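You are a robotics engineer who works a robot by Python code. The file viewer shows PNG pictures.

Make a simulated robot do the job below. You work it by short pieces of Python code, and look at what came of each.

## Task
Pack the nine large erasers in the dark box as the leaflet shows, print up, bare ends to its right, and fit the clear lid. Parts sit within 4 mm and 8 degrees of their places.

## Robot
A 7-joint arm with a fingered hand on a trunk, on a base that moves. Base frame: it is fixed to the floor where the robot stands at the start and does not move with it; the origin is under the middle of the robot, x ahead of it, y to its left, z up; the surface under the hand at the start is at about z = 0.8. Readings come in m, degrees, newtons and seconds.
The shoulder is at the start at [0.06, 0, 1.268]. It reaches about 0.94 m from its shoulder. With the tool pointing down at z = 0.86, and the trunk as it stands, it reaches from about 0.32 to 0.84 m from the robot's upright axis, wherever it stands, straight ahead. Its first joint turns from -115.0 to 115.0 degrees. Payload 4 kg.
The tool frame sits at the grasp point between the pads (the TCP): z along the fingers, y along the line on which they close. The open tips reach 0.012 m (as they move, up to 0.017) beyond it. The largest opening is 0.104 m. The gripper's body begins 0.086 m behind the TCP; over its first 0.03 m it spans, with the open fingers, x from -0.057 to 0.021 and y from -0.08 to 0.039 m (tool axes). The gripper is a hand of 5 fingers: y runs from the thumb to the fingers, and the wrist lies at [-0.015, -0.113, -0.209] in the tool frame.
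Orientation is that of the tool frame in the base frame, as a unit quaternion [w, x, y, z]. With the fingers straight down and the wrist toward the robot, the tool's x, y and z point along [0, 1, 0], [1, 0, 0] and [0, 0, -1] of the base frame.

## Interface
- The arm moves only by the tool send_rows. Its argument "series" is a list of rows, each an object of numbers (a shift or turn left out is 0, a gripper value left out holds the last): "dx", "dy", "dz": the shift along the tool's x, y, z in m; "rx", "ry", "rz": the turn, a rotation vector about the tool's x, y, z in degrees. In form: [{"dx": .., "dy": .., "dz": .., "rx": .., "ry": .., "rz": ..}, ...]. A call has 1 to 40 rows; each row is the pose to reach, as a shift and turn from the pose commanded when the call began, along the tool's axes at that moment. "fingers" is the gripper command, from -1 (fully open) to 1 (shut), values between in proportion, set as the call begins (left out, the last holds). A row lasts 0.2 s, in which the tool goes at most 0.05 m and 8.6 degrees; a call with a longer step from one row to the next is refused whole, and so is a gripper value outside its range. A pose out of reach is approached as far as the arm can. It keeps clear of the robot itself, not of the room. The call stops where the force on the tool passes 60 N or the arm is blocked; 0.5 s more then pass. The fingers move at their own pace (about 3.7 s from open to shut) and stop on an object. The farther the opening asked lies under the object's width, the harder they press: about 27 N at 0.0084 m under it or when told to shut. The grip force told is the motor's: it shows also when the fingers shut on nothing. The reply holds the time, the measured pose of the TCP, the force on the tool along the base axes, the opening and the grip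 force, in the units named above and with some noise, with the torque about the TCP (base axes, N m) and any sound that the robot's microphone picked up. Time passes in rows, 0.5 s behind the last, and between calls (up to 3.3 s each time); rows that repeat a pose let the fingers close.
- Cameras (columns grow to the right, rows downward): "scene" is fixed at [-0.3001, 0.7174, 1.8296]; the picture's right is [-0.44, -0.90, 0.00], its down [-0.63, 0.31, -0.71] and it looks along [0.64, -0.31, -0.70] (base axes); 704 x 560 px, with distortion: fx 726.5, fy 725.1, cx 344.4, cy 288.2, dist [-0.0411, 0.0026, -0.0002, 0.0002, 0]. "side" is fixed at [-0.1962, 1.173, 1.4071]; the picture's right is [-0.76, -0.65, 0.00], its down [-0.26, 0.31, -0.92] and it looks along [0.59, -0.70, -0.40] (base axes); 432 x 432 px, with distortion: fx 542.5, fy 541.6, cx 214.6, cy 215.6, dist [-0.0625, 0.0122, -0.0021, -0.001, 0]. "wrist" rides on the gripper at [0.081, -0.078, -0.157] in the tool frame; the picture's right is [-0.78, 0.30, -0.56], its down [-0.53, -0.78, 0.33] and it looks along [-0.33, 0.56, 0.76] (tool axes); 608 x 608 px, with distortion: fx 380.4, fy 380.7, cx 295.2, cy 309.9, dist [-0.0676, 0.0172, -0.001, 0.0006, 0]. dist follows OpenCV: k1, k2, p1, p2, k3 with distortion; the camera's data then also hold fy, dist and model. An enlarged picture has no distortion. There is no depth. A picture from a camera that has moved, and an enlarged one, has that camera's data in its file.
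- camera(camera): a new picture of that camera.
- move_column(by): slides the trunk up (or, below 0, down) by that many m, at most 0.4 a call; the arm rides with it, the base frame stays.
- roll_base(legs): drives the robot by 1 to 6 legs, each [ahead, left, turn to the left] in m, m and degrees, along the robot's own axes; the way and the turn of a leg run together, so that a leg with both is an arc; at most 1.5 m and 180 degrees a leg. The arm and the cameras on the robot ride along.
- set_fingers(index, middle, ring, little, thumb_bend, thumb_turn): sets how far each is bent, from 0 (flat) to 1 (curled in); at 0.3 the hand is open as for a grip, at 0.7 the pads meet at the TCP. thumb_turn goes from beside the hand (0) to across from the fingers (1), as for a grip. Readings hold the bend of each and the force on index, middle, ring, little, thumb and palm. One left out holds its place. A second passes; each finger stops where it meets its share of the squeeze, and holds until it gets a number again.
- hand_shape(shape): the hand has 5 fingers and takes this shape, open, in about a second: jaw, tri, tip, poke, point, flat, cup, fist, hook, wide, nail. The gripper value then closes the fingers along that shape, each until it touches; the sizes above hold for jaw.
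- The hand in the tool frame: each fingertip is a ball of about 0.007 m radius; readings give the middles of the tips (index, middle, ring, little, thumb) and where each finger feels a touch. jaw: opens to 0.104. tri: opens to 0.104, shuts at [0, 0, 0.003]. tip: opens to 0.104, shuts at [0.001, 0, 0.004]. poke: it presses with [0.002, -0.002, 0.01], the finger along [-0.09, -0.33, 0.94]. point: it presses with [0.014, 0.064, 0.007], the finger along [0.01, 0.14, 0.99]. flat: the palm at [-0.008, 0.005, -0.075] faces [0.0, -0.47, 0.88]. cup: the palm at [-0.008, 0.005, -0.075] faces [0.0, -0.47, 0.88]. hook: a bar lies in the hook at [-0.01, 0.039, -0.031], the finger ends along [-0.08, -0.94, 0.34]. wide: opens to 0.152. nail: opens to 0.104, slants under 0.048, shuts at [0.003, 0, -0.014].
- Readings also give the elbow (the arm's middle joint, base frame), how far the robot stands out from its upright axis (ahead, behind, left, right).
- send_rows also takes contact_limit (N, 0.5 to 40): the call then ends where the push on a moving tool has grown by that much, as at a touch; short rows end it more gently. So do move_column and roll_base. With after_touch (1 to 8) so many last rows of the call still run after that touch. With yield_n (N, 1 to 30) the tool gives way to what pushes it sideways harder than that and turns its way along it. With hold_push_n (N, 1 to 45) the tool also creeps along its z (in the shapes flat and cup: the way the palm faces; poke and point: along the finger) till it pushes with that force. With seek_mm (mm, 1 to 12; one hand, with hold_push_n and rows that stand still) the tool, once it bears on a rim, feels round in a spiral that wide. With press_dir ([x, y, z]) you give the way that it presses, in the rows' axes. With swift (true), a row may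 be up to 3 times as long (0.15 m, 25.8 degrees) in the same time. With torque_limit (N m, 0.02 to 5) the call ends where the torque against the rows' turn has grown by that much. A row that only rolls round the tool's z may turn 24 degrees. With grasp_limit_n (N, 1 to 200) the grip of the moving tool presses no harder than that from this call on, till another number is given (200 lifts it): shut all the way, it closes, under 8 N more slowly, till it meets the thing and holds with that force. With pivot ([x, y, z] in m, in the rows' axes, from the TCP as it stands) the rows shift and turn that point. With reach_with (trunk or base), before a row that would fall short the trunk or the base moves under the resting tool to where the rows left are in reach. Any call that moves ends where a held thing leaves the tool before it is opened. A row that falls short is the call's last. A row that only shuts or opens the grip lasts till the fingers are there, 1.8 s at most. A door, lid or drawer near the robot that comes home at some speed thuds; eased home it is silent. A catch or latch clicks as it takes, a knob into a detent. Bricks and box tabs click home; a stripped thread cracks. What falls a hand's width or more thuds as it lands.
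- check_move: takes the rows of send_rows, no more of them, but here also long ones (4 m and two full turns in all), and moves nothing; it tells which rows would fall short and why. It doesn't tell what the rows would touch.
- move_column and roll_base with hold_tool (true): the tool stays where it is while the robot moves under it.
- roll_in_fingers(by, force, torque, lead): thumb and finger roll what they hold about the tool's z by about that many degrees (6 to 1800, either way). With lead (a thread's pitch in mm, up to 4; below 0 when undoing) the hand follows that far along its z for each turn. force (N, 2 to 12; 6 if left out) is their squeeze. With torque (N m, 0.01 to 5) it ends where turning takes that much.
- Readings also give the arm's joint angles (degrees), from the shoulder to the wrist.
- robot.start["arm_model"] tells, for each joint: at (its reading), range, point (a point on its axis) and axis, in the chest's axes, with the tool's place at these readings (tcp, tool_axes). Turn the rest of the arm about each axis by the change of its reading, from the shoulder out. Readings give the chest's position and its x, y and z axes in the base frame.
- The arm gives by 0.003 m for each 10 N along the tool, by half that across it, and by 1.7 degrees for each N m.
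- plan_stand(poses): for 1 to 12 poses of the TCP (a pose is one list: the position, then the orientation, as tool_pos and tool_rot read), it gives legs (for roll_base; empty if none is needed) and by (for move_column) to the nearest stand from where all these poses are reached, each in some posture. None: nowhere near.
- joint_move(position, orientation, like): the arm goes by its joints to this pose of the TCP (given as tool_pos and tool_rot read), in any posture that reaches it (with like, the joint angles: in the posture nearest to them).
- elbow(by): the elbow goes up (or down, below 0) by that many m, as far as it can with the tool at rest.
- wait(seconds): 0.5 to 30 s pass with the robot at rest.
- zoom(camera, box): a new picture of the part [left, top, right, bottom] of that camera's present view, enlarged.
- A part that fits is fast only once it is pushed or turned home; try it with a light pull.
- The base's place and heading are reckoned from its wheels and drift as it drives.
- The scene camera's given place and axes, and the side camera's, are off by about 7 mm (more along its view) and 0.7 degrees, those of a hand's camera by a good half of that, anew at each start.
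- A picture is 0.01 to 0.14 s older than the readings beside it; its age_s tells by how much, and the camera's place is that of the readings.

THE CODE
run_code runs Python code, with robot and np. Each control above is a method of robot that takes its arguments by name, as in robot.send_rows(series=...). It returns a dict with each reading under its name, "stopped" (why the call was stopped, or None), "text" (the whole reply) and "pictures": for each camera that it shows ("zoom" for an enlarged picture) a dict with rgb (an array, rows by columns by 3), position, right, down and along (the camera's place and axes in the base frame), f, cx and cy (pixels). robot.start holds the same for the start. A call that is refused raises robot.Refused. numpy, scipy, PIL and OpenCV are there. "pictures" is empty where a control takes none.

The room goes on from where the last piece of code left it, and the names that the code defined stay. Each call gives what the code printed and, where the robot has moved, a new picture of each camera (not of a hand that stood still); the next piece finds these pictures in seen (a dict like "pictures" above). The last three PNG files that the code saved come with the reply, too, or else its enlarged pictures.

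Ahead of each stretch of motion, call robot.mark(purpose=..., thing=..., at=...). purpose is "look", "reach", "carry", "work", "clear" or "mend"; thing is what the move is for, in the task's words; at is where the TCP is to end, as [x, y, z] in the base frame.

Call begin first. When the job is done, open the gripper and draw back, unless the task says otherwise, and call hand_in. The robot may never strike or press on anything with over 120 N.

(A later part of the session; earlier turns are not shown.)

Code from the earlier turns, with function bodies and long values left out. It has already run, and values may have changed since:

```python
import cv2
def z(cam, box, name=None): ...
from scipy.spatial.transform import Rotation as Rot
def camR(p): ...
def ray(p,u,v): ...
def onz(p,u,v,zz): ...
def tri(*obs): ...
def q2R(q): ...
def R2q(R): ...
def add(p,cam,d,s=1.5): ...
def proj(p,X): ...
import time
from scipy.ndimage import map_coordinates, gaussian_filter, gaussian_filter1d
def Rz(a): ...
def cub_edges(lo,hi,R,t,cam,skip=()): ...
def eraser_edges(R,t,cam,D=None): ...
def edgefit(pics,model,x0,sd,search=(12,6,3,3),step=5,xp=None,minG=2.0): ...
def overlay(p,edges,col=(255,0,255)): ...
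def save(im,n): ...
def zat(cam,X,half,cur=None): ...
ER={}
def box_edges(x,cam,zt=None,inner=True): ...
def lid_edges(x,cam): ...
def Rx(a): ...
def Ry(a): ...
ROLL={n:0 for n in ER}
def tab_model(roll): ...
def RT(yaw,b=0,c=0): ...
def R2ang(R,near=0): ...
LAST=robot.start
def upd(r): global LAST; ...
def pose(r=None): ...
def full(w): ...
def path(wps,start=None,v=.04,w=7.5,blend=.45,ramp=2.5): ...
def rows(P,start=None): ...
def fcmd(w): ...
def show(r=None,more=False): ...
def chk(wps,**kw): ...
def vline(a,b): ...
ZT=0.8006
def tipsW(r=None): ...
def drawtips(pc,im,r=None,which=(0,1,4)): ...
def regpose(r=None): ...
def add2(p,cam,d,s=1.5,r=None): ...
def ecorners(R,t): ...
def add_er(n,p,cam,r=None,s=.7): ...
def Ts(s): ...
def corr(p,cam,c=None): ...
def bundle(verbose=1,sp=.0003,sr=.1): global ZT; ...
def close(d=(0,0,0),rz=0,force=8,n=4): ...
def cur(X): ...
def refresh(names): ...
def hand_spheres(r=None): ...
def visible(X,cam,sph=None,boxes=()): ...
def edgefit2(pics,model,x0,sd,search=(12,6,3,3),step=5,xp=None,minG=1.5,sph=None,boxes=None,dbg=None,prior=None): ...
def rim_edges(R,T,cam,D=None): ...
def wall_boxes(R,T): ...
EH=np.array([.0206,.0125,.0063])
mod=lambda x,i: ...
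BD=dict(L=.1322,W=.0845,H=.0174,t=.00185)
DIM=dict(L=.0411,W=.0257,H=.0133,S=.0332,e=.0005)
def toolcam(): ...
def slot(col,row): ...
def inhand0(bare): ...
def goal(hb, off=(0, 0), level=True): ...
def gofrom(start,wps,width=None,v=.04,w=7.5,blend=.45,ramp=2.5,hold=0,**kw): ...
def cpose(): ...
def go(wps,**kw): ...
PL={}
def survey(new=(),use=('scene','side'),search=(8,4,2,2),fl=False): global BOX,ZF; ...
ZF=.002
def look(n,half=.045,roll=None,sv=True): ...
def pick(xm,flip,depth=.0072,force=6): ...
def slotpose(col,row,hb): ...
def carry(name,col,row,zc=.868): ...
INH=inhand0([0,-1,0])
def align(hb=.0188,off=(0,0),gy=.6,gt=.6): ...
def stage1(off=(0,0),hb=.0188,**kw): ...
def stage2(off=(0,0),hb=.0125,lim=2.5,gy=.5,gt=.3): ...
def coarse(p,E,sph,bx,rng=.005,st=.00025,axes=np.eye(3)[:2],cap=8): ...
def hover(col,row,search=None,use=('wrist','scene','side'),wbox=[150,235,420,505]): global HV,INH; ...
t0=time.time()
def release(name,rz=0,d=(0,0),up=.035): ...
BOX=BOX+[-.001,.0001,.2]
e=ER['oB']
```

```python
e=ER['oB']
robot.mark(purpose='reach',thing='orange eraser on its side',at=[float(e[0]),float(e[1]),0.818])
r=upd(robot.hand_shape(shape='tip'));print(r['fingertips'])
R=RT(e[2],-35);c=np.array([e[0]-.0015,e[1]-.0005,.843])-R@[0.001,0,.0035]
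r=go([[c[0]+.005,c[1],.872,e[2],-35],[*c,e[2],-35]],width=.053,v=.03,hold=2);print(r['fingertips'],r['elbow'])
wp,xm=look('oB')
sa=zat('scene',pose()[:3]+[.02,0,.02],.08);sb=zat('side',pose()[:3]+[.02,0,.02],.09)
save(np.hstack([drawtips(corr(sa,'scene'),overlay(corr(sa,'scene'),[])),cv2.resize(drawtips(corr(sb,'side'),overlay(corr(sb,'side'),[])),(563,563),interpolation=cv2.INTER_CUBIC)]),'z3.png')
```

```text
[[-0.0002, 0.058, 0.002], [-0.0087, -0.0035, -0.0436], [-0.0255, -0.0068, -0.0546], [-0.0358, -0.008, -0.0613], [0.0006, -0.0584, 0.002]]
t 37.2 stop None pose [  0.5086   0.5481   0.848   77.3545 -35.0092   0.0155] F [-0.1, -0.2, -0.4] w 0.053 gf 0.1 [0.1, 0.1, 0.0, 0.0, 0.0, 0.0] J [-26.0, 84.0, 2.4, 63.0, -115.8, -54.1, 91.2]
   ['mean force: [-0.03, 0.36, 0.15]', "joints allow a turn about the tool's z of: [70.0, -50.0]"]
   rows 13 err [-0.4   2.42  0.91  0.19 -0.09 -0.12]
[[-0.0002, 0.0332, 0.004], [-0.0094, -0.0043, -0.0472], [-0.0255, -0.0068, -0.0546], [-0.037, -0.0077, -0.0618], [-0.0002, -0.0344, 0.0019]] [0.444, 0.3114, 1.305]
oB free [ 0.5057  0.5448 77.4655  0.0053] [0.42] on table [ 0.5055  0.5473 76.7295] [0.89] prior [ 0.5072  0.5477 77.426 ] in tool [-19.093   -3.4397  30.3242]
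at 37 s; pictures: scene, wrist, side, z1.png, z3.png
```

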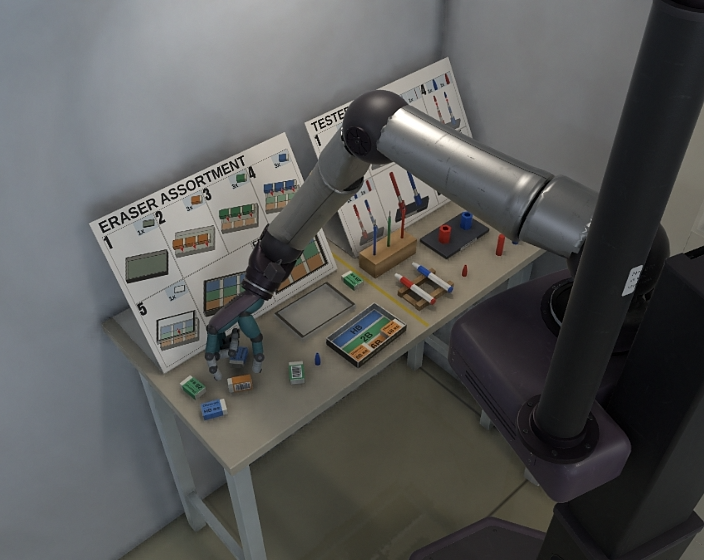

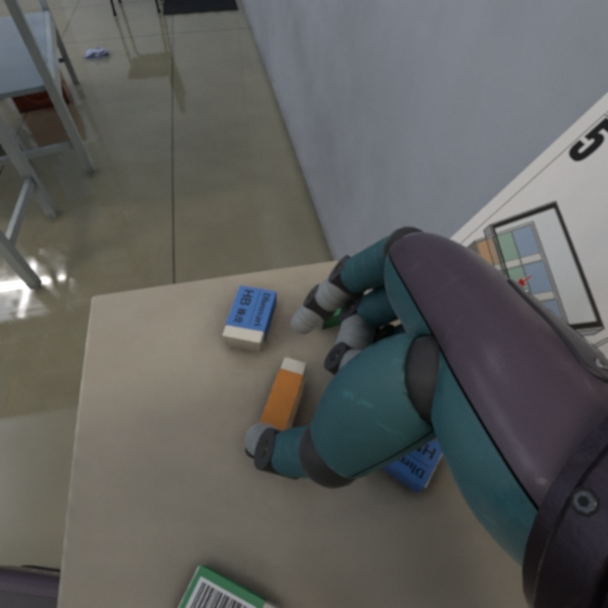

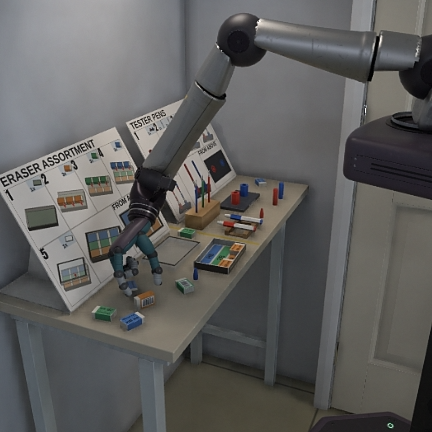

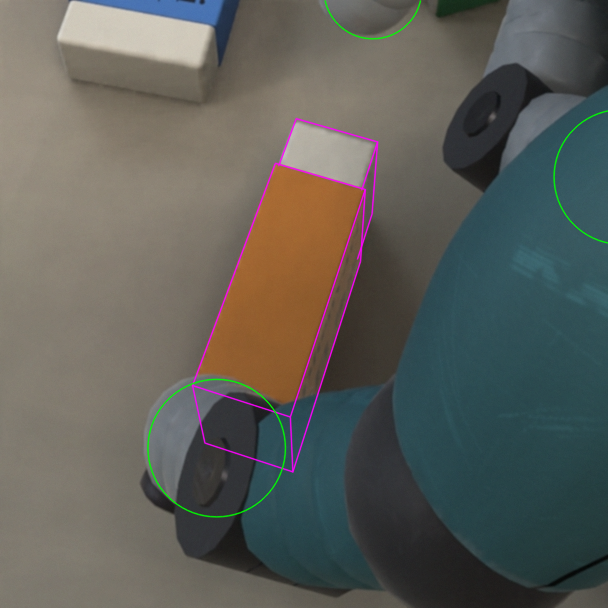

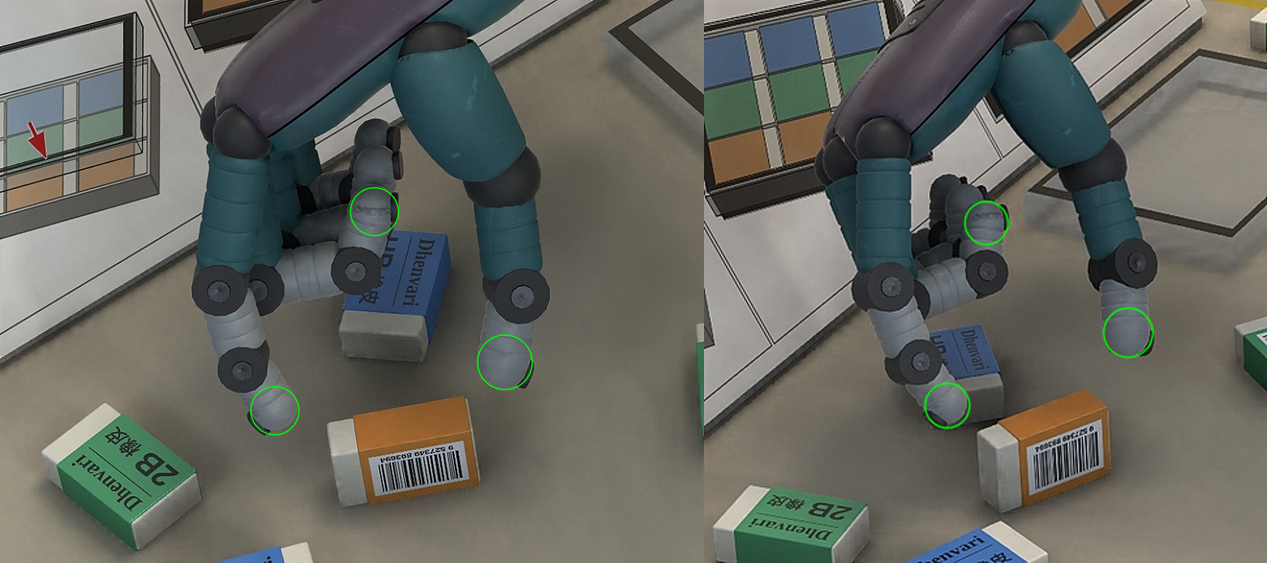

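```python
PIN=np.array([0,-.0006,.003])
yaw=77.3;Re=Rz(yaw)@Rx(90);te=np.array([.5055,.5471,ZT+DIM['W']/2]);R=RT(yaw,-35)
P=te+Re@[0,0,.0014]-R@PIN
go([[*P,yaw,-35]],v=.012,ramp=1.5,hold=1)
wp,xm=look('oB')
def views(X,half=.06,name='z3.png',E=None):
    out=[]
    for c in ('scene','side'):
        pc=corr(zat(c,X,half),c);im=drawtips(pc,overlay(pc,E(pc['position']) if E else []))
        out.append(cv2.resize(im,(int(im.shape[1]*563/im.shape[0]),563),interpolation=cv2.INTER_CUBIC))
    save(np.hstack(out),name)
views(pose()[:3])
```

```text
t 38.5 stop None pose [  0.5083   0.5459   0.8179  77.3545 -35.0092   0.0155] F [0.0, 0.3, 0.1] w 0.053 gf 0.0 [0.0, 0.0, 0.0, 0.0, 0.1, 0.0] J [-26.1, 88.6, 2.1, 58.8, -115.3, -54.3, 90.6]
   ["joints allow a turn about the tool's z of: [70.0, -40.0]"]
   rows 5 err [-0.56 -0.4   0.05  0.27 -0.14 -0.06]
oB free [ 0.5048  0.5463 77.7819  0.0015] [0.67] on table [ 0.5047  0.5469 77.7564] [0.94] prior [ 0.5072  0.5477 77.426 ] in tool [-1.8952 -0.7061  8.383 ]
at 38 s; pictures: scene, wrist, side, z1.png, z3.png
```

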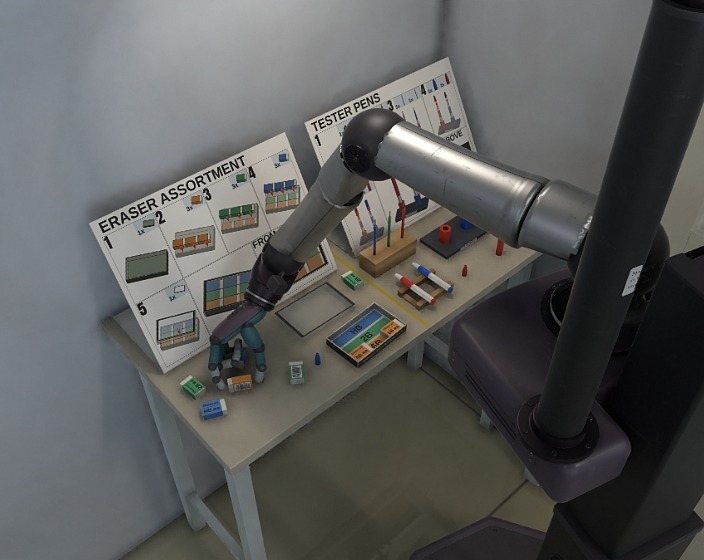

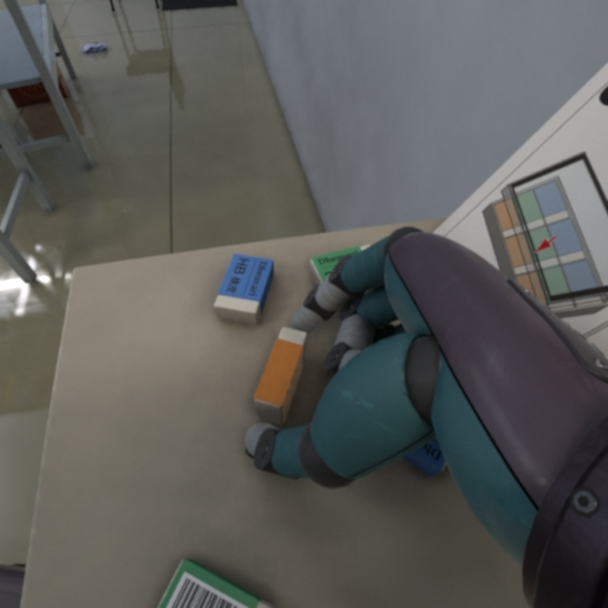

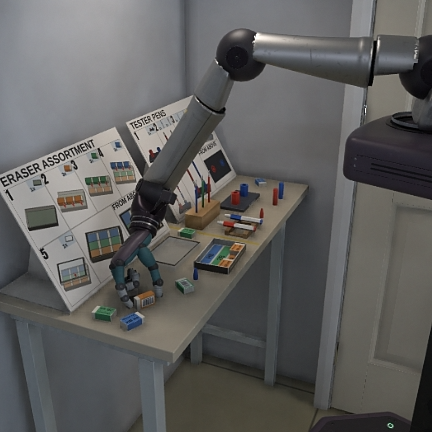

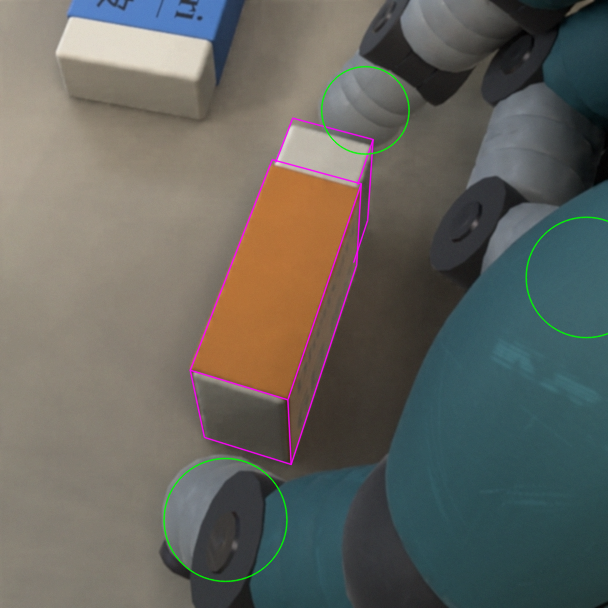

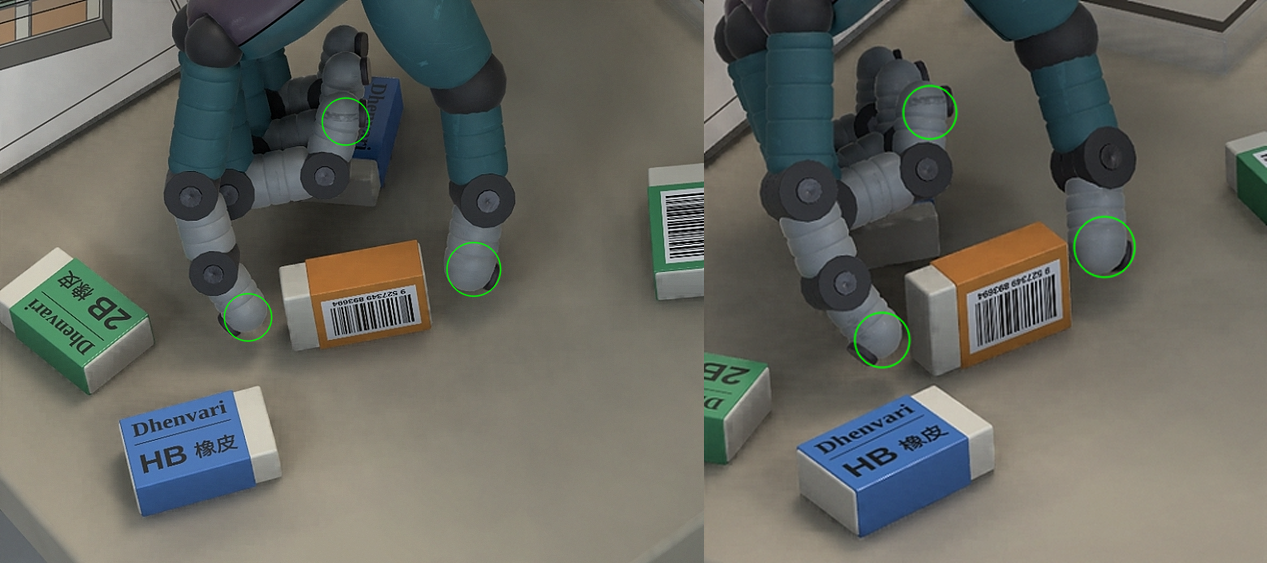

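```python
P,R=toolcam();INH=(R.T@Rz(77.4)@Rx(90),R.T@(np.array([.5047,.5465,ZT+DIM['W']/2])-P));print(INH)
r=close(force=8,n=2)
assert r['finger forces'][0]>3 and r['gripper_width']>.03
def heldfit(sv=True,rsd=(4,4,4),search=(16,8,4,3)):
    global INH
    P,R=toolcam();Re,te=R@INH[0],P+R@INH[1];sph=hand_spheres()
    pcs=[corr(z('wrist',[205,295,365,455]),'wrist'),corr(zat('scene',te,.04),'scene'),corr(zat('side',te,.04),'side')];pw=pcs[0]
    rv=lambda a:Rot.from_rotvec(a,degrees=True).as_matrix()
    o,s0=coarse(pw,eraser_edges(Re,te,pw['position']),sph,(),rng=.003,axes=R.T[:2])
    y,s,m=edgefit2([pw],lambda y,i:eraser_edges(Re@rv(y[3:]),te+y[:3],pw['position']),[*o,0,0,0],[.002,.002,.002,*rsd],search=search,sph=sph)
    Re,te=Re@rv(y[3:]),te+y[:3];INH=(R.T@Re,R.T@(te-P))
    print('held: change',y,m,'yaw,pitch,roll',Rot.from_matrix(Re).as_euler('ZYX',degrees=True),'centre',te,'in hand',INH[1]*1000)
    save(drawtips(pw,overlay(pw,eraser_edges(Re,te,pw['position']))),'z1.png')
    return Re,te
def toolfor(Re,te):
    R=Re@INH[0].T;return np.array([*(np.array(te)-R@INH[1]),*R2ang(R,20)])
g=toolfor(Rz(70),[.452,.505,ZT+DIM['H']/2+.008]);p=cpose();print(g)
robot.mark(purpose='carry',thing='orange eraser, turned print up',at=[float(g[0]),float(g[1]),float(g[2]-.008)])
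wps=[[p[0],p[1],p[2]+.025,p[3],-30],[g[0],g[1],g[2]+.02,g[3],g[4]-5],g]
chk(wps)
go(wps,hold=1)
Re,te=heldfit()
views(pose()[:3]+[-.04,0,.02],.1)
```

```text
(array([[-0.0025,  0.5755, -0.8178],
       [ 1.    ,  0.0009, -0.0024],
       [-0.0006, -0.8178, -0.5755]]), array([ 0.0013, -0.0008,  0.004 ]))
t 40.3 stop None pose [  0.5087   0.546    0.8178  77.3545 -35.0092   0.0155] F [0.5, 0.0, 0.1] w 0.036 gf 7.9 [7.6, 0.1, 0.1, 0.0, 7.7, 0.0] J [-26.1, 88.6, 2.0, 58.7, -115.3, -54.3, 90.6]
   ['mean force: [-0.03, 0.04, 0.04]', 'touch: [[0.0001, 0.0195, 0.0043], -, -, -, [0.0001, -0.0219, 0.0026]]', "joints allow a turn about the tool's z of: [70.0, -40.0]"]
[[ -0.3  24.7   3.8]
 [ -9.   -4.9 -56.1]
 [ -0.9 -27.3   3.1]]
[ 0.4499  0.5067  0.8191 70.2452 54.8646  0.2349]
15 every row is in reach
fingertips at the last pose, as now bent (base frame): [[0.463, 0.529, 0.817], [0.411, 0.517, 0.859], [0.413, 0.514, 0.876], [0.415, 0.513, 0.888], [0.444, 0.481, 0.817]]
t 44.9 stop None pose [ 0.4513  0.5063  0.8198 69.7566 54.8987 -0.006 ] F [-0.7, 0.6, 0.2] w 0.0356 gf 7.8 [7.8, 0.0, 0.0, 0.1, 7.7, 0.0] J [-95.7, 91.1, -26.8, 100.1, 54.6, -43.1, -40.0]
   ['touch: [[0.0001, 0.0209, 0.0042], -, -, -, [0.0001, -0.0209, 0.0027]]', "joints allow a turn about the tool's z of: [110.0, -220.0]"]
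   rows 16 err [ 1.76 -1.25  1.45 -0.5  -0.02 -0.14]
held: change [-0.0033 -0.0011  0.0005 -0.1491  0.8019 -2.82  ] [0.52] yaw,pitch,roll [66.8013  0.7159 -0.1442] centre [0.4504 0.5026 0.8177] in hand [ 2.4583 -3.0424  1.4819]
at 45 s; pictures: scene, wrist, side, z1.png, z3.png
```

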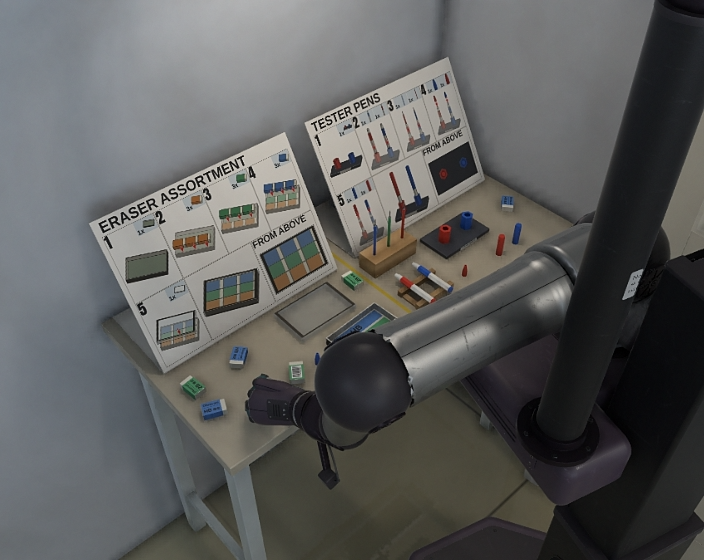

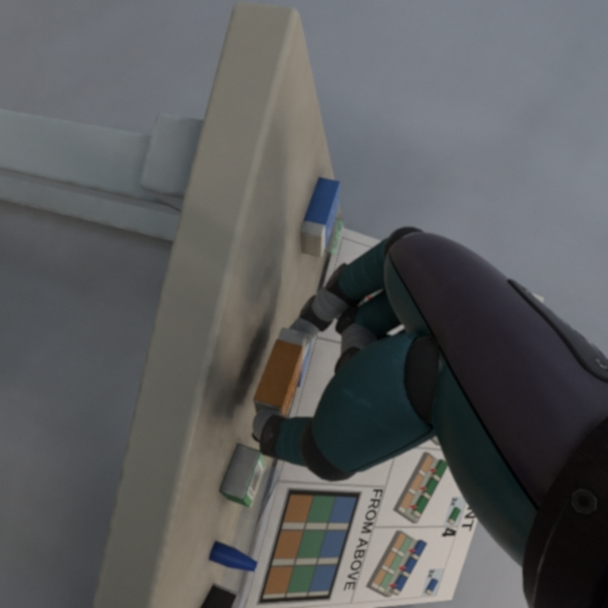

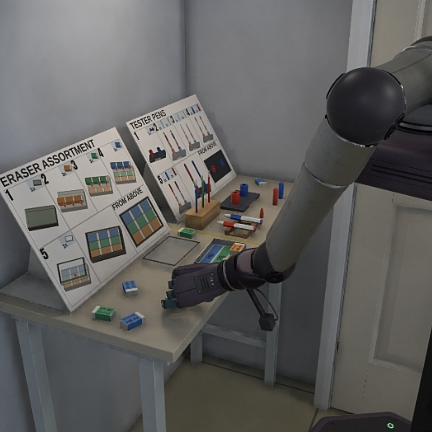

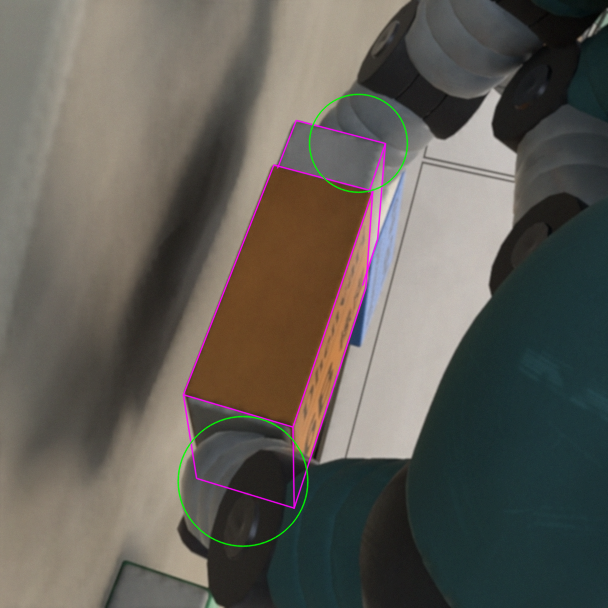

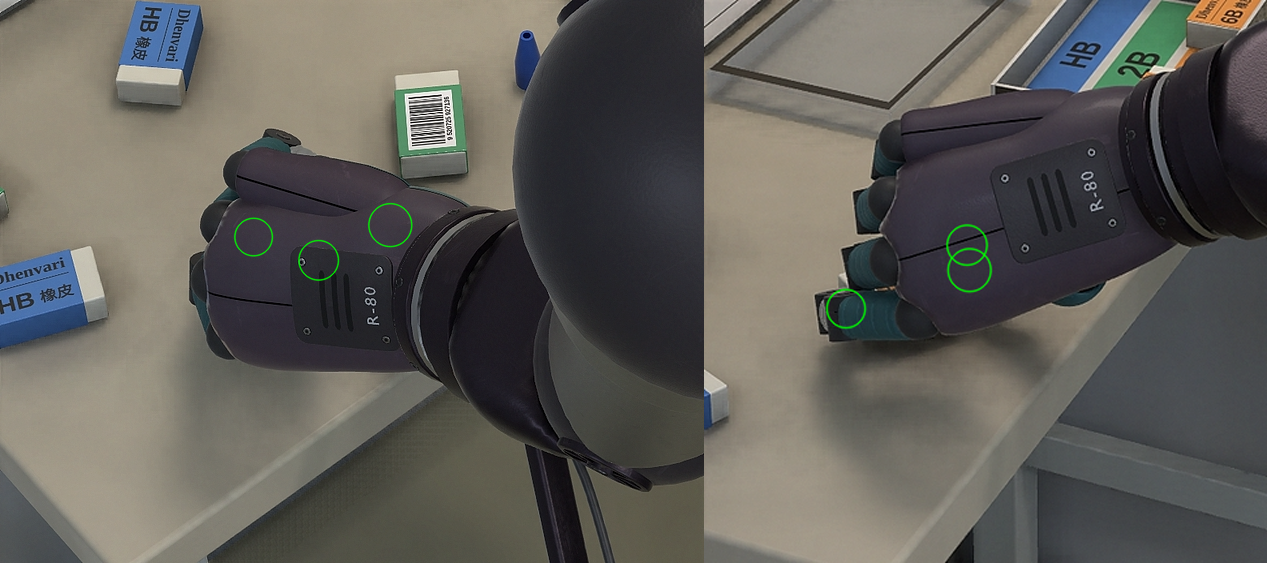

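```python
p=cpose()
r=go([p-[0,0,.0102,0,0,0]],v=.004,ramp=1,contact_limit=2.5)
print(r.get('touch'))
Re,te=heldfit()
```

```text
t 46.1 stop None pose [ 0.4515  0.5072  0.8099 69.8162 54.9686  0.1522] F [-0.2, -0.1, 0.3] w 0.0356 gf 8.1 [7.7, 0.0, 0.0, 0.1, 7.8, 0.0] J [-95.5, 92.4, -26.4, 98.7, 55.3, -43.3, -40.3]
   ['touch: [[-0.0002, 0.0207, 0.0041], -, -, -, [0.0006, -0.0211, 0.0031]]', "joints allow a turn about the tool's z of: [90.0, -200.0]"]
   rows 4 err [-0.74  0.22  2.59 -0.05  0.15 -0.04]
[[-0.0002, 0.0207, 0.0041], None, None, None, [0.0006, -0.0211, 0.0031]]
held: change [ 0.0002  0.     -0.      0.1651  0.0005  0.0466] [0.26] yaw,pitch,roll [66.8249  0.6876 -0.1259] centre [0.4499 0.5028 0.81  ] in hand [ 2.3617 -2.9583  1.6479]
at 46 s; pictures: scene, wrist, side, z1.png
```

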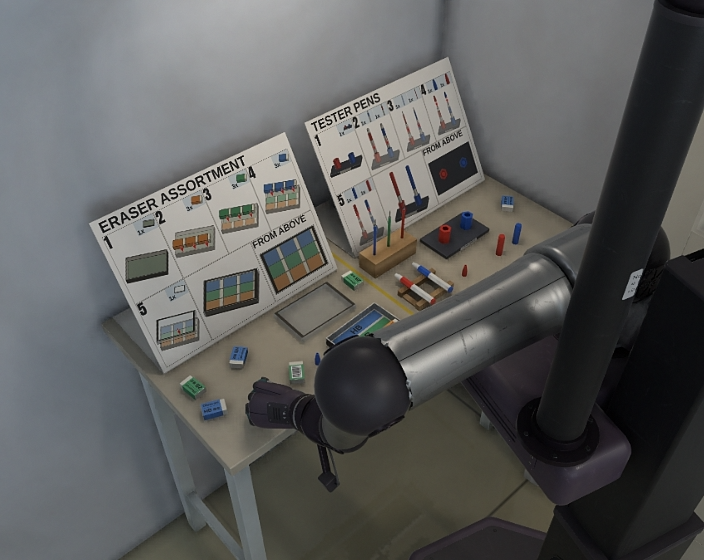

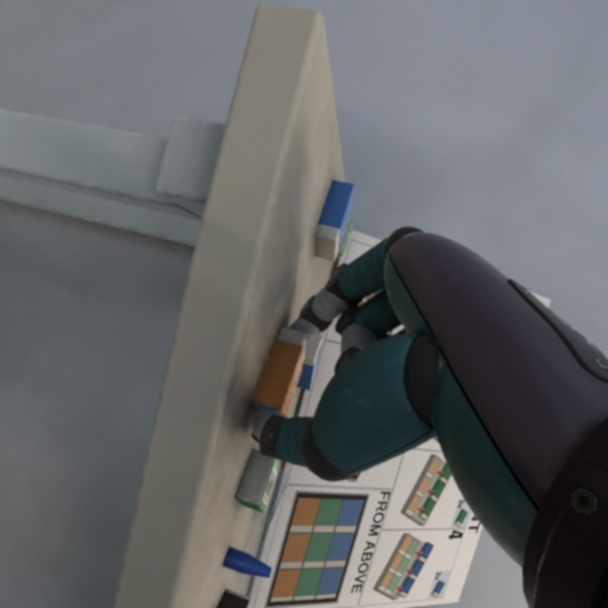

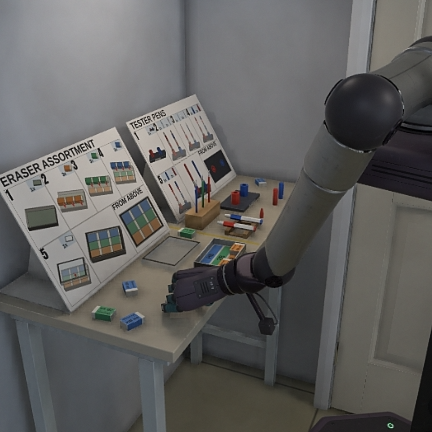

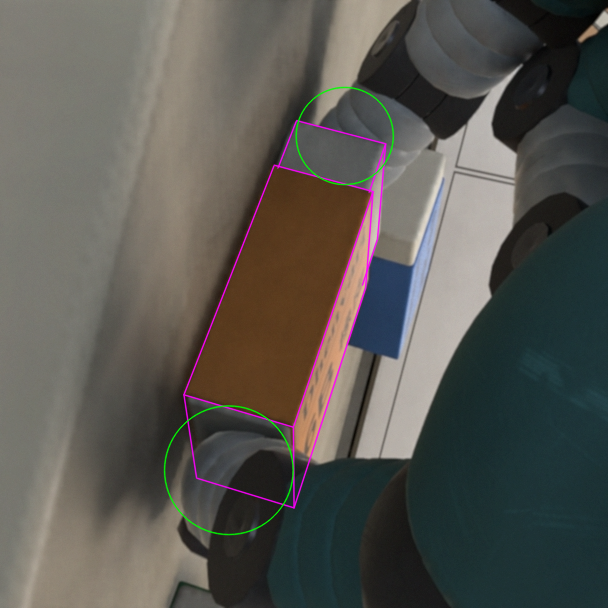

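```python
def drawtips(pc,im,r=None,which=(0,1,4)):
    F=np.array((r or LAST)['fingertips']);P,R=toolcam()
    T=P+F@R.T if np.linalg.norm(pc['position']-P)<.3 else tipsW(r)
    for i in which:
        u=proj(pc,T[i]);d=(T[i]-pc['position'])@pc['along'];rad=(.008 if i==4 else .007)*pc['f']/d
        cv2.circle(im,tuple(int(v) for v in np.round(u*16)),int(rad*16),(0,255,0),1,cv2.LINE_AA,4)
    return im
def mpose():
    a,b=pose(),cpose();return (a+b)/2
def far(wps,pre=0,width=None,v=.04,w=7.5,blend=.45,ramp=2.5,hold=0,**kw):
    s=mpose();P=path(wps,start=s,v=v,w=w,blend=blend,ramp=ramp);P=[s]*pre+list(P)+[P[-1]]*hold
    assert len(P)<=40,len(P)
    t=robot.check_move(series=rows(P,s))['text'];assert t.startswith('every row'),t
    if width is not None: kw['fingers']=fcmd(width)
    r=upd(robot.send_rows(series=rows(P,s),**kw));show();print('   rows',len(P),'err',np.round((mpose()-P[-1])*[1e3,1e3,1e3,1,1,1],2));return r
ER['oB']=np.array([.452,.504,68.]);ROLL['oB']=0
robot.mark(purpose='reach',thing='orange eraser',at=[.452,.504,.815])
far([[.452,.505,.826,68,0]],pre=2,width=.056,hold=1)
wp,xm=look('oB')
```

```text
t 50.4 stop None pose [ 0.4521  0.5047  0.8245 68.4369 -0.1341 -0.0912] F [-0.6, 0.0, 0.5] w 0.0561 gf 0.0 [0.1, 0.0, 0.0, 0.0, 0.1, 0.1] J [-38.8, 71.0, 0.0, 102.3, -34.6, -31.6, 6.3]
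   ["joints allow a turn about the tool's z of: [60.0, -310.0]"]
   rows 13 err [ 0.27 -0.65 -1.67  0.38 -0.12 -0.1 ]
oB free [ 0.4545  0.5041 69.5648 -0.0005] [0.18] on table [ 0.4542  0.504  69.5831] [0.37] prior [ 0.452  0.504 68.   ] in tool [-1.8381  0.7086 16.6457]
at 50 s; pictures: scene, wrist, side, z1.png
```

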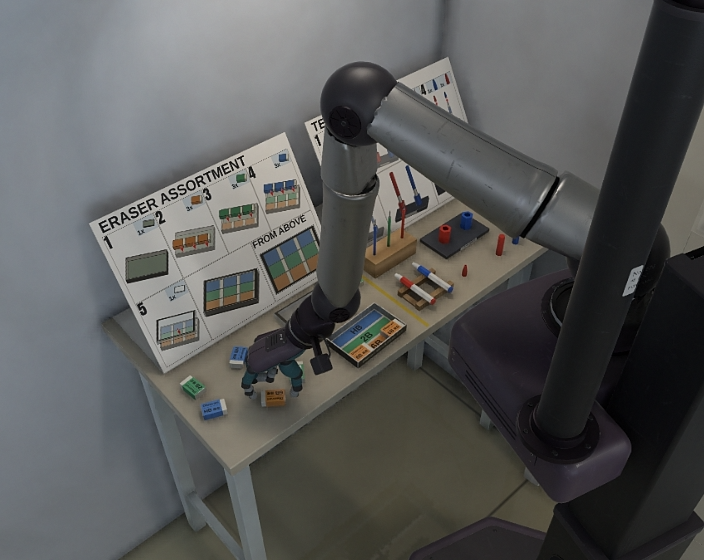

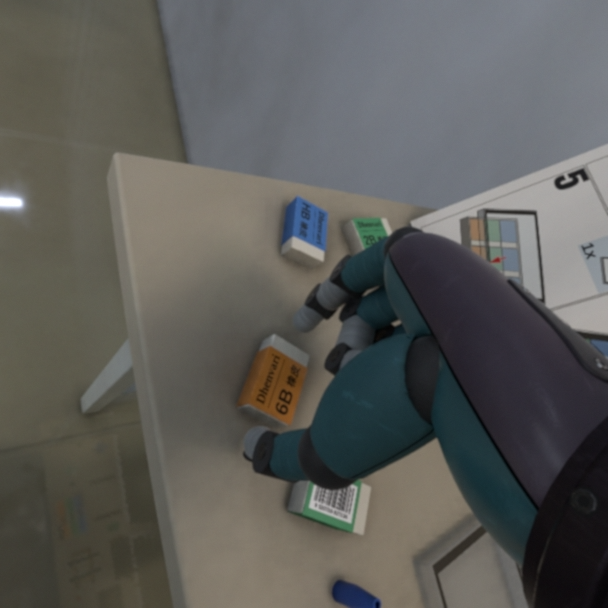

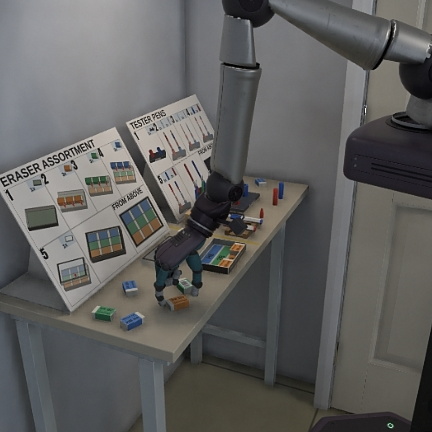

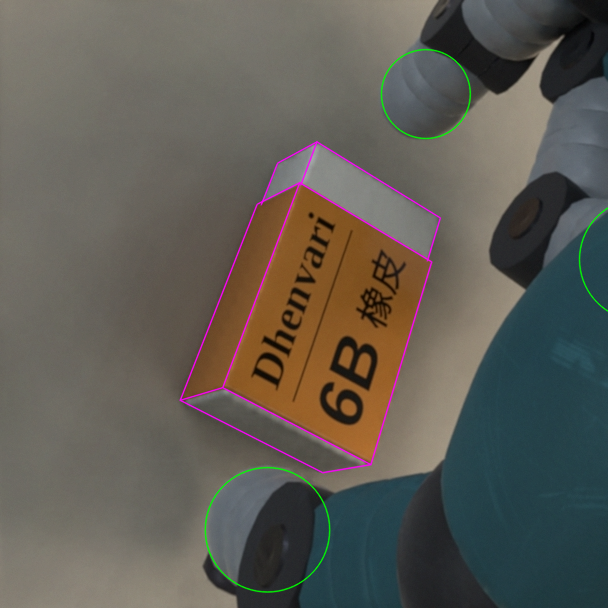

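```python
def pick(xm,flip,depth=.0074,force=6):
    yaw=(xm[2]+(180 if flip else 0)+160)%360-160;R=RT(yaw)
    P=np.array([xm[0],xm[1],ZT+DIM['H']/2+xm[3]])-R@[0,-.0008,depth]
    go([[*P,yaw]],v=.01,ramp=1.5)
    return close(force=force,n=2)
def carry(name,col,row,zc=.868,bias=(0,0),via=()):
    assert min(LAST['finger forces'][0]+LAST['finger forces'][1],LAST['finger forces'][4])>2 and LAST['gripper_width']>.015
    p=mpose();g=slotpose(col,row,.0235);g[:2]+=bias
    robot.mark(purpose='carry',thing=name,at=[float(g[0]),float(g[1]),0.827])
    far([[p[0],p[1],zc,p[3]+.05*(g[3]-p[3])],*via,[g[0],g[1],zc,g[3]],g],hold=2)
    return hover(col,row)
pick(xm,False)
INH=inhand0([0,1,0]);INH=(INH[0],np.array([-.0003,-.0015,.0072]))
x=carry('orange eraser',0,-1,bias=(-.001,-.0005))
```

```text
t 51.3 stop None pose [ 0.4538  0.5057  0.815  69.2673 -0.1127  0.0206] F [0.1, -0.7, -0.7] w 0.0561 gf 0.0 [0.1, 0.1, 0.0, 0.0, 0.0, 0.1] J [-38.2, 72.6, 0.4, 100.5, -36.2, -31.3, 6.3]
   ["joints allow a turn about the tool's z of: [60.0, -310.0]"]
   rows 3 err [-0.85  0.72 -0.6  -0.14 -0.09  0.02]
t 53.2 stop None pose [ 0.4538  0.5057  0.8149 69.2673 -0.1127  0.0206] F [-0.1, 0.4, -1.5] w 0.0363 gf 6.4 [5.5, 0.0, 0.0, 0.0, 5.5, 0.0] J [-38.2, 72.6, 0.4, 100.5, -36.2, -31.3, 6.3]
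   ['mean force: [0.16, 0.08, 0.11]', 'touch: [[0.0007, 0.0188, 0.0038], -, -, -, [-0.0007, -0.0227, 0.0027]]', "joints allow a turn about the tool's z of: [60.0, -310.0]"]
[[ -0.3  24.3   4. ]
 [ -7.7  -4.  -54.9]
 [ -0.6 -28.9   3. ]]
t 58.2 stop None pose [  0.4932   0.2809   0.8412 -70.4156  -0.0935  -0.1325] F [0.4, -0.1, -0.1] w 0.0363 gf 5.8 [5.5, 0.1, 0.1, 0.1, 5.5, 0.0] J [-45.1, 69.5, -10.2, 102.6, 129.7, -33.0, -20.6]
   ['mean force: [0.12, -0.08, -0.46]', 'touch: [[-0.0006, 0.0187, 0.0046], -, -, -, [0.0, -0.0237, 0.0036]]', "joints allow a turn about the tool's z of: [250.0, -30.0]"]
   rows 24 err [-0.26  0.44  1.94 -0.   -0.08 -0.08]
OFF SLOT mm [-0.08 -1.61] bottom over rim 8.02 rot [ 0.55 -0.4   0.18] res [0.23, 0.32, 0.34] wrist only [ 0.   -1.74]
   cam offs [[-1.34, 0.3, -0.63, -0.03], [-0.08, 0.1, 0.16, -0.04], [0.03, 0.11, 0.06, -0.02]] in hand [-1.17 -1.89  7.06] tool [0.4918 0.2806 0.8396] [-70.47  -0.07  -0.03]
at 58 s; pictures: scene, wrist, side, z1.png, z2.png
```

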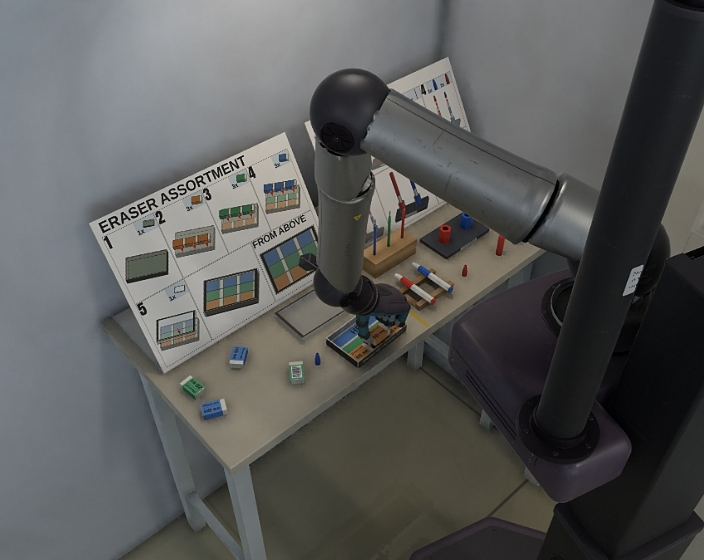

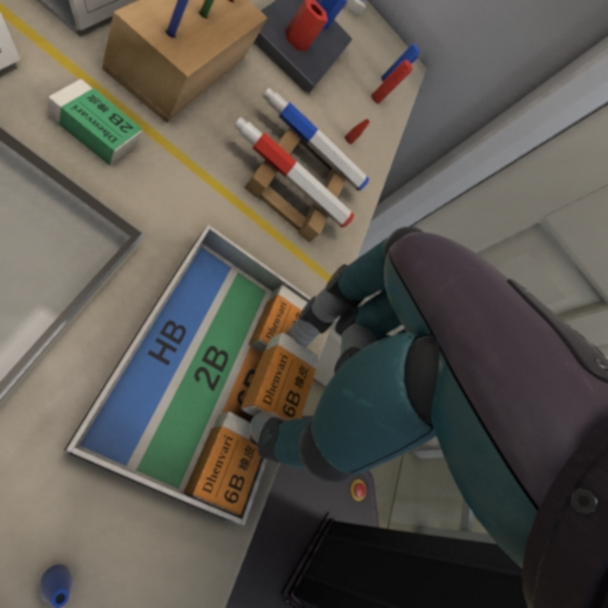

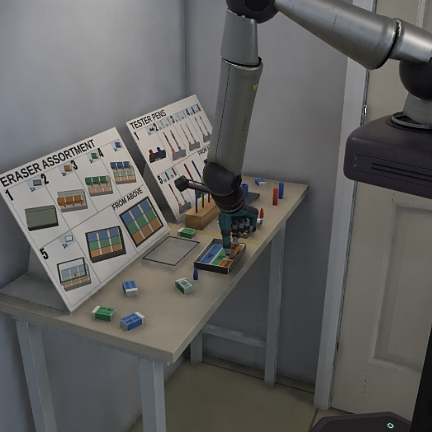

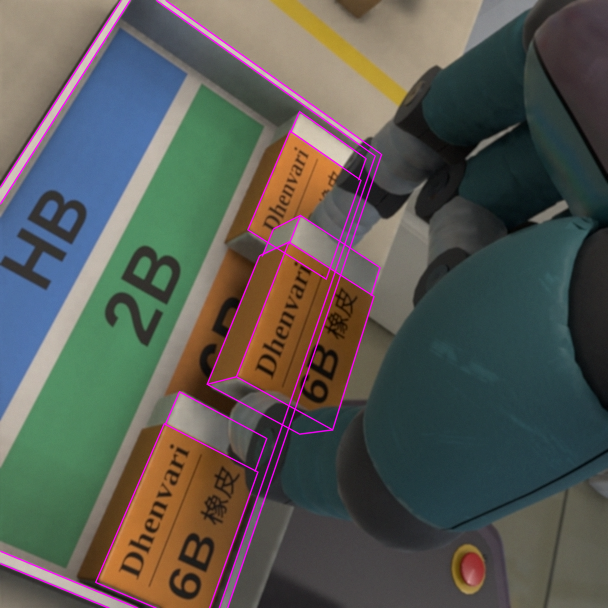

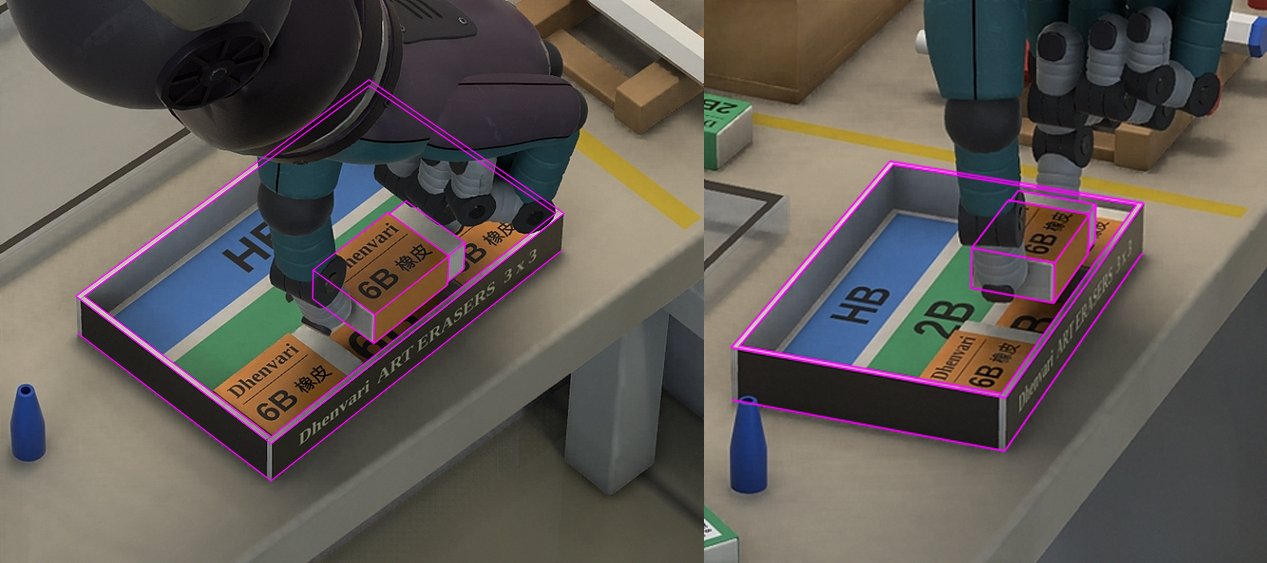

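```python
def lower(off,hb,h1=.0188,tol=.0012):
    stage1(off=off,hb=h1,gy=.9,gt=.6)
    assert np.abs(HV['off']-off).max()<tol and abs(HV['rel'][2])<2, 'not lined up'
    stage2(off=off,hb=hb,gy=.8)
lower((.00035,.0002),.0122)
```

```text
t 59.1 stop None pose [  0.495    0.2793   0.8327 -70.4143   0.3934   0.4169] F [-0.7, 0.3, 0.5] w 0.0363 gf 6.0 [5.5, 0.0, 0.0, 0.0, 5.5, 0.0] J [-44.3, 70.5, -9.7, 101.4, 129.7, -33.1, -21.2]
   ['touch: [[0.0, 0.0186, 0.0039], -, -, -, [0.0007, -0.0222, 0.0027]]', "joints allow a turn about the tool's z of: [250.0, -30.0]"]
OFF SLOT mm [0.36 0.66] bottom over rim 1.16 rot [ 0.28 -0.17  0.21] res [0.27, 0.33, 0.31] wrist only [0.54 0.47]
   cam offs [[-2.67, 0.42, -1.06, 0.12], [-0.07, 0.1, 0.17, -0.04], [0.01, 0.13, 0.06, -0.02]] in hand [-1.18 -1.88  7.08] tool [0.4929 0.281  0.8323] [-70.3    0.3    0.27]
t 60.8 stop stopped in row 5: the force on the tool changed by as much as was asked; the commanded pose now lies on the row's line, as far along as the tool got pose [  0.4942   0.2813   0.8288 -70.8859   0.414    0.3021] F [-0.4, -0.1, -1.0] w 0.0363 gf 6.1 [5.5, 0.0, 0.0, 0.0, 5.5, 0.0] J [-44.1, 71.2, -9.4, 100.8, 129.9, -33.4, -20.9]
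   ['touch: [[-0.0005, 0.019, 0.0036], -, -, -, [0.0005, -0.0227, 0.0035]]', "joints allow a turn about the tool's z of: [250.0, -20.0]", "stopped in row 5: the force on the tool changed by as much as was asked; the commanded pose now lies on the row's line, as far along as the tool got"]
OFF SLOT mm [ 0.09 -0.05] bottom over rim -3.71 rot [ 0.1  -0.17 -0.4 ] res [0.24, 0.31, 0.31] wrist only [-0.18  0.3 ]
   cam offs [[-0.76, -0.1, 0.44, 0.09], [-0.02, 0.06, 0.16, -0.07], [-0.07, 0.26, 0.07, -0.02]] in hand [-1.19 -1.91  7.02] tool [0.494  0.2805 0.8289] [-70.83   0.45   0.17]
at 61 s; pictures: scene, wrist, side, z1.png, z2.png
```

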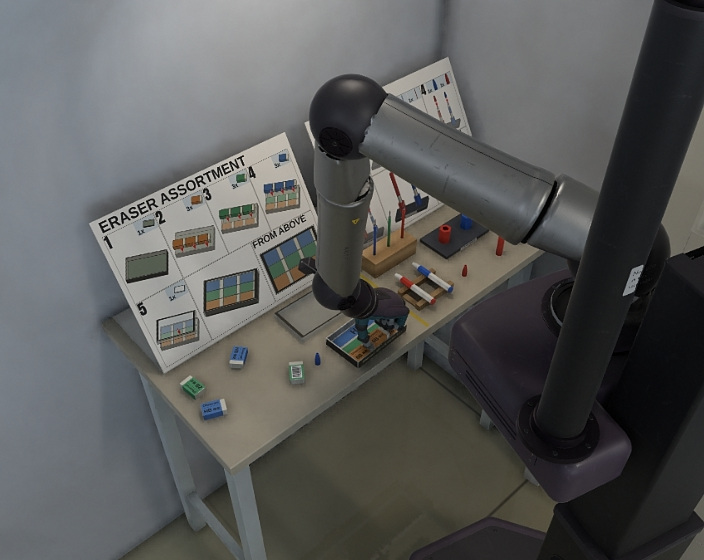

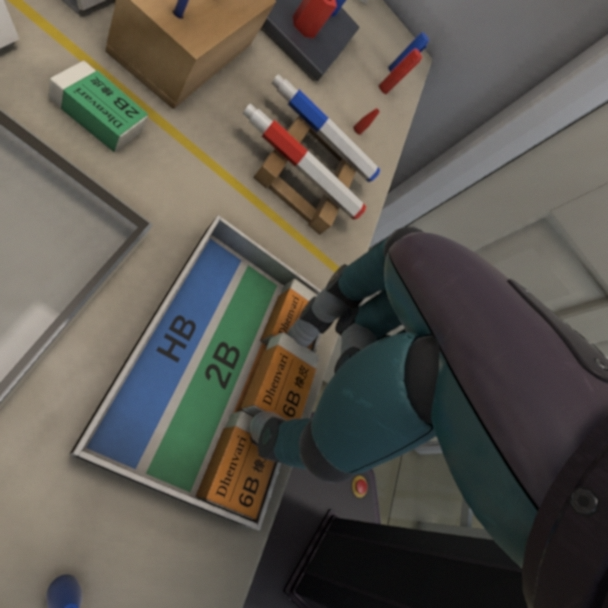

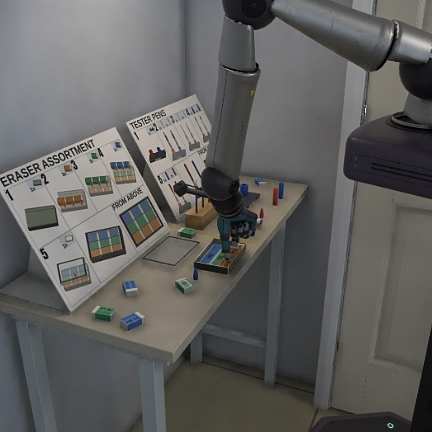

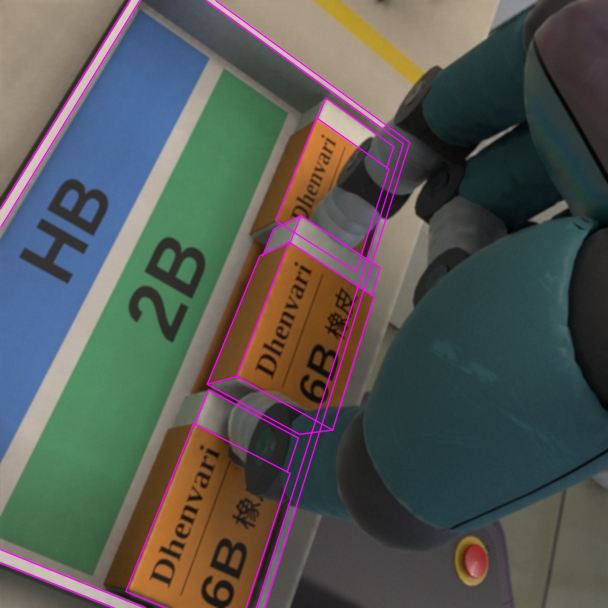

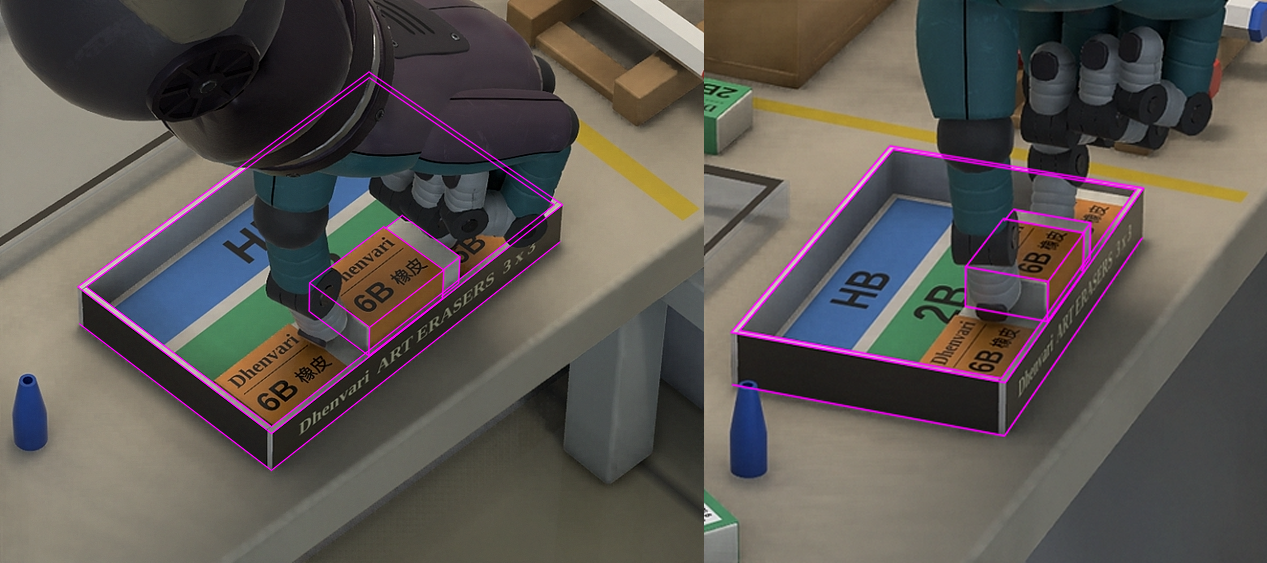

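```python
release('orange eraser',rz=.3,d=(.0002,.0002))
survey([(0,-1)],fl=True)
X=[.70,.2,.86];ka=zat('scene',X,.1);kb=zat('side',X,.1)
save(np.hstack([overlay(ka,[]),np.pad(overlay(kb,[]),((0,131),(0,0),(0,0)))]),'z1.png')
```

```text
t 62.6 stop None pose [  0.4926   0.2785   0.8616 -70.4152   0.5649   0.0975] F [0.0, -0.9, -0.2] w 0.051 gf 0.1 [0.0, 0.0, 0.0, 0.0, 0.1, 0.0] J [-43.4, 65.5, -8.8, 104.7, 129.2, -34.9, -22.4]
   ["joints allow a turn about the tool's z of: [250.0, -20.0]"]
box offs [[0.07, -0.02, 0.07, -0.02], [0.03, 0.1, 0.06, -0.01]] [0.28, 0.24]
(1, -1) off mm [0.59 0.09] yaw -0.14 dz -0.02 [0.22, 0.24]
(-1, -1) off mm [0.46 0.3 ] yaw -0.22 dz 0.22 [0.54, 0.36]
(0, -1) off mm [0.34 1.59] yaw -0.33 dz -0.02 [0.17, 0.25]
BOX [  0.5184   0.2911 -70.4567]
at 63 s; pictures: scene, wrist, side, z2.png, z3.png, z1.png
```

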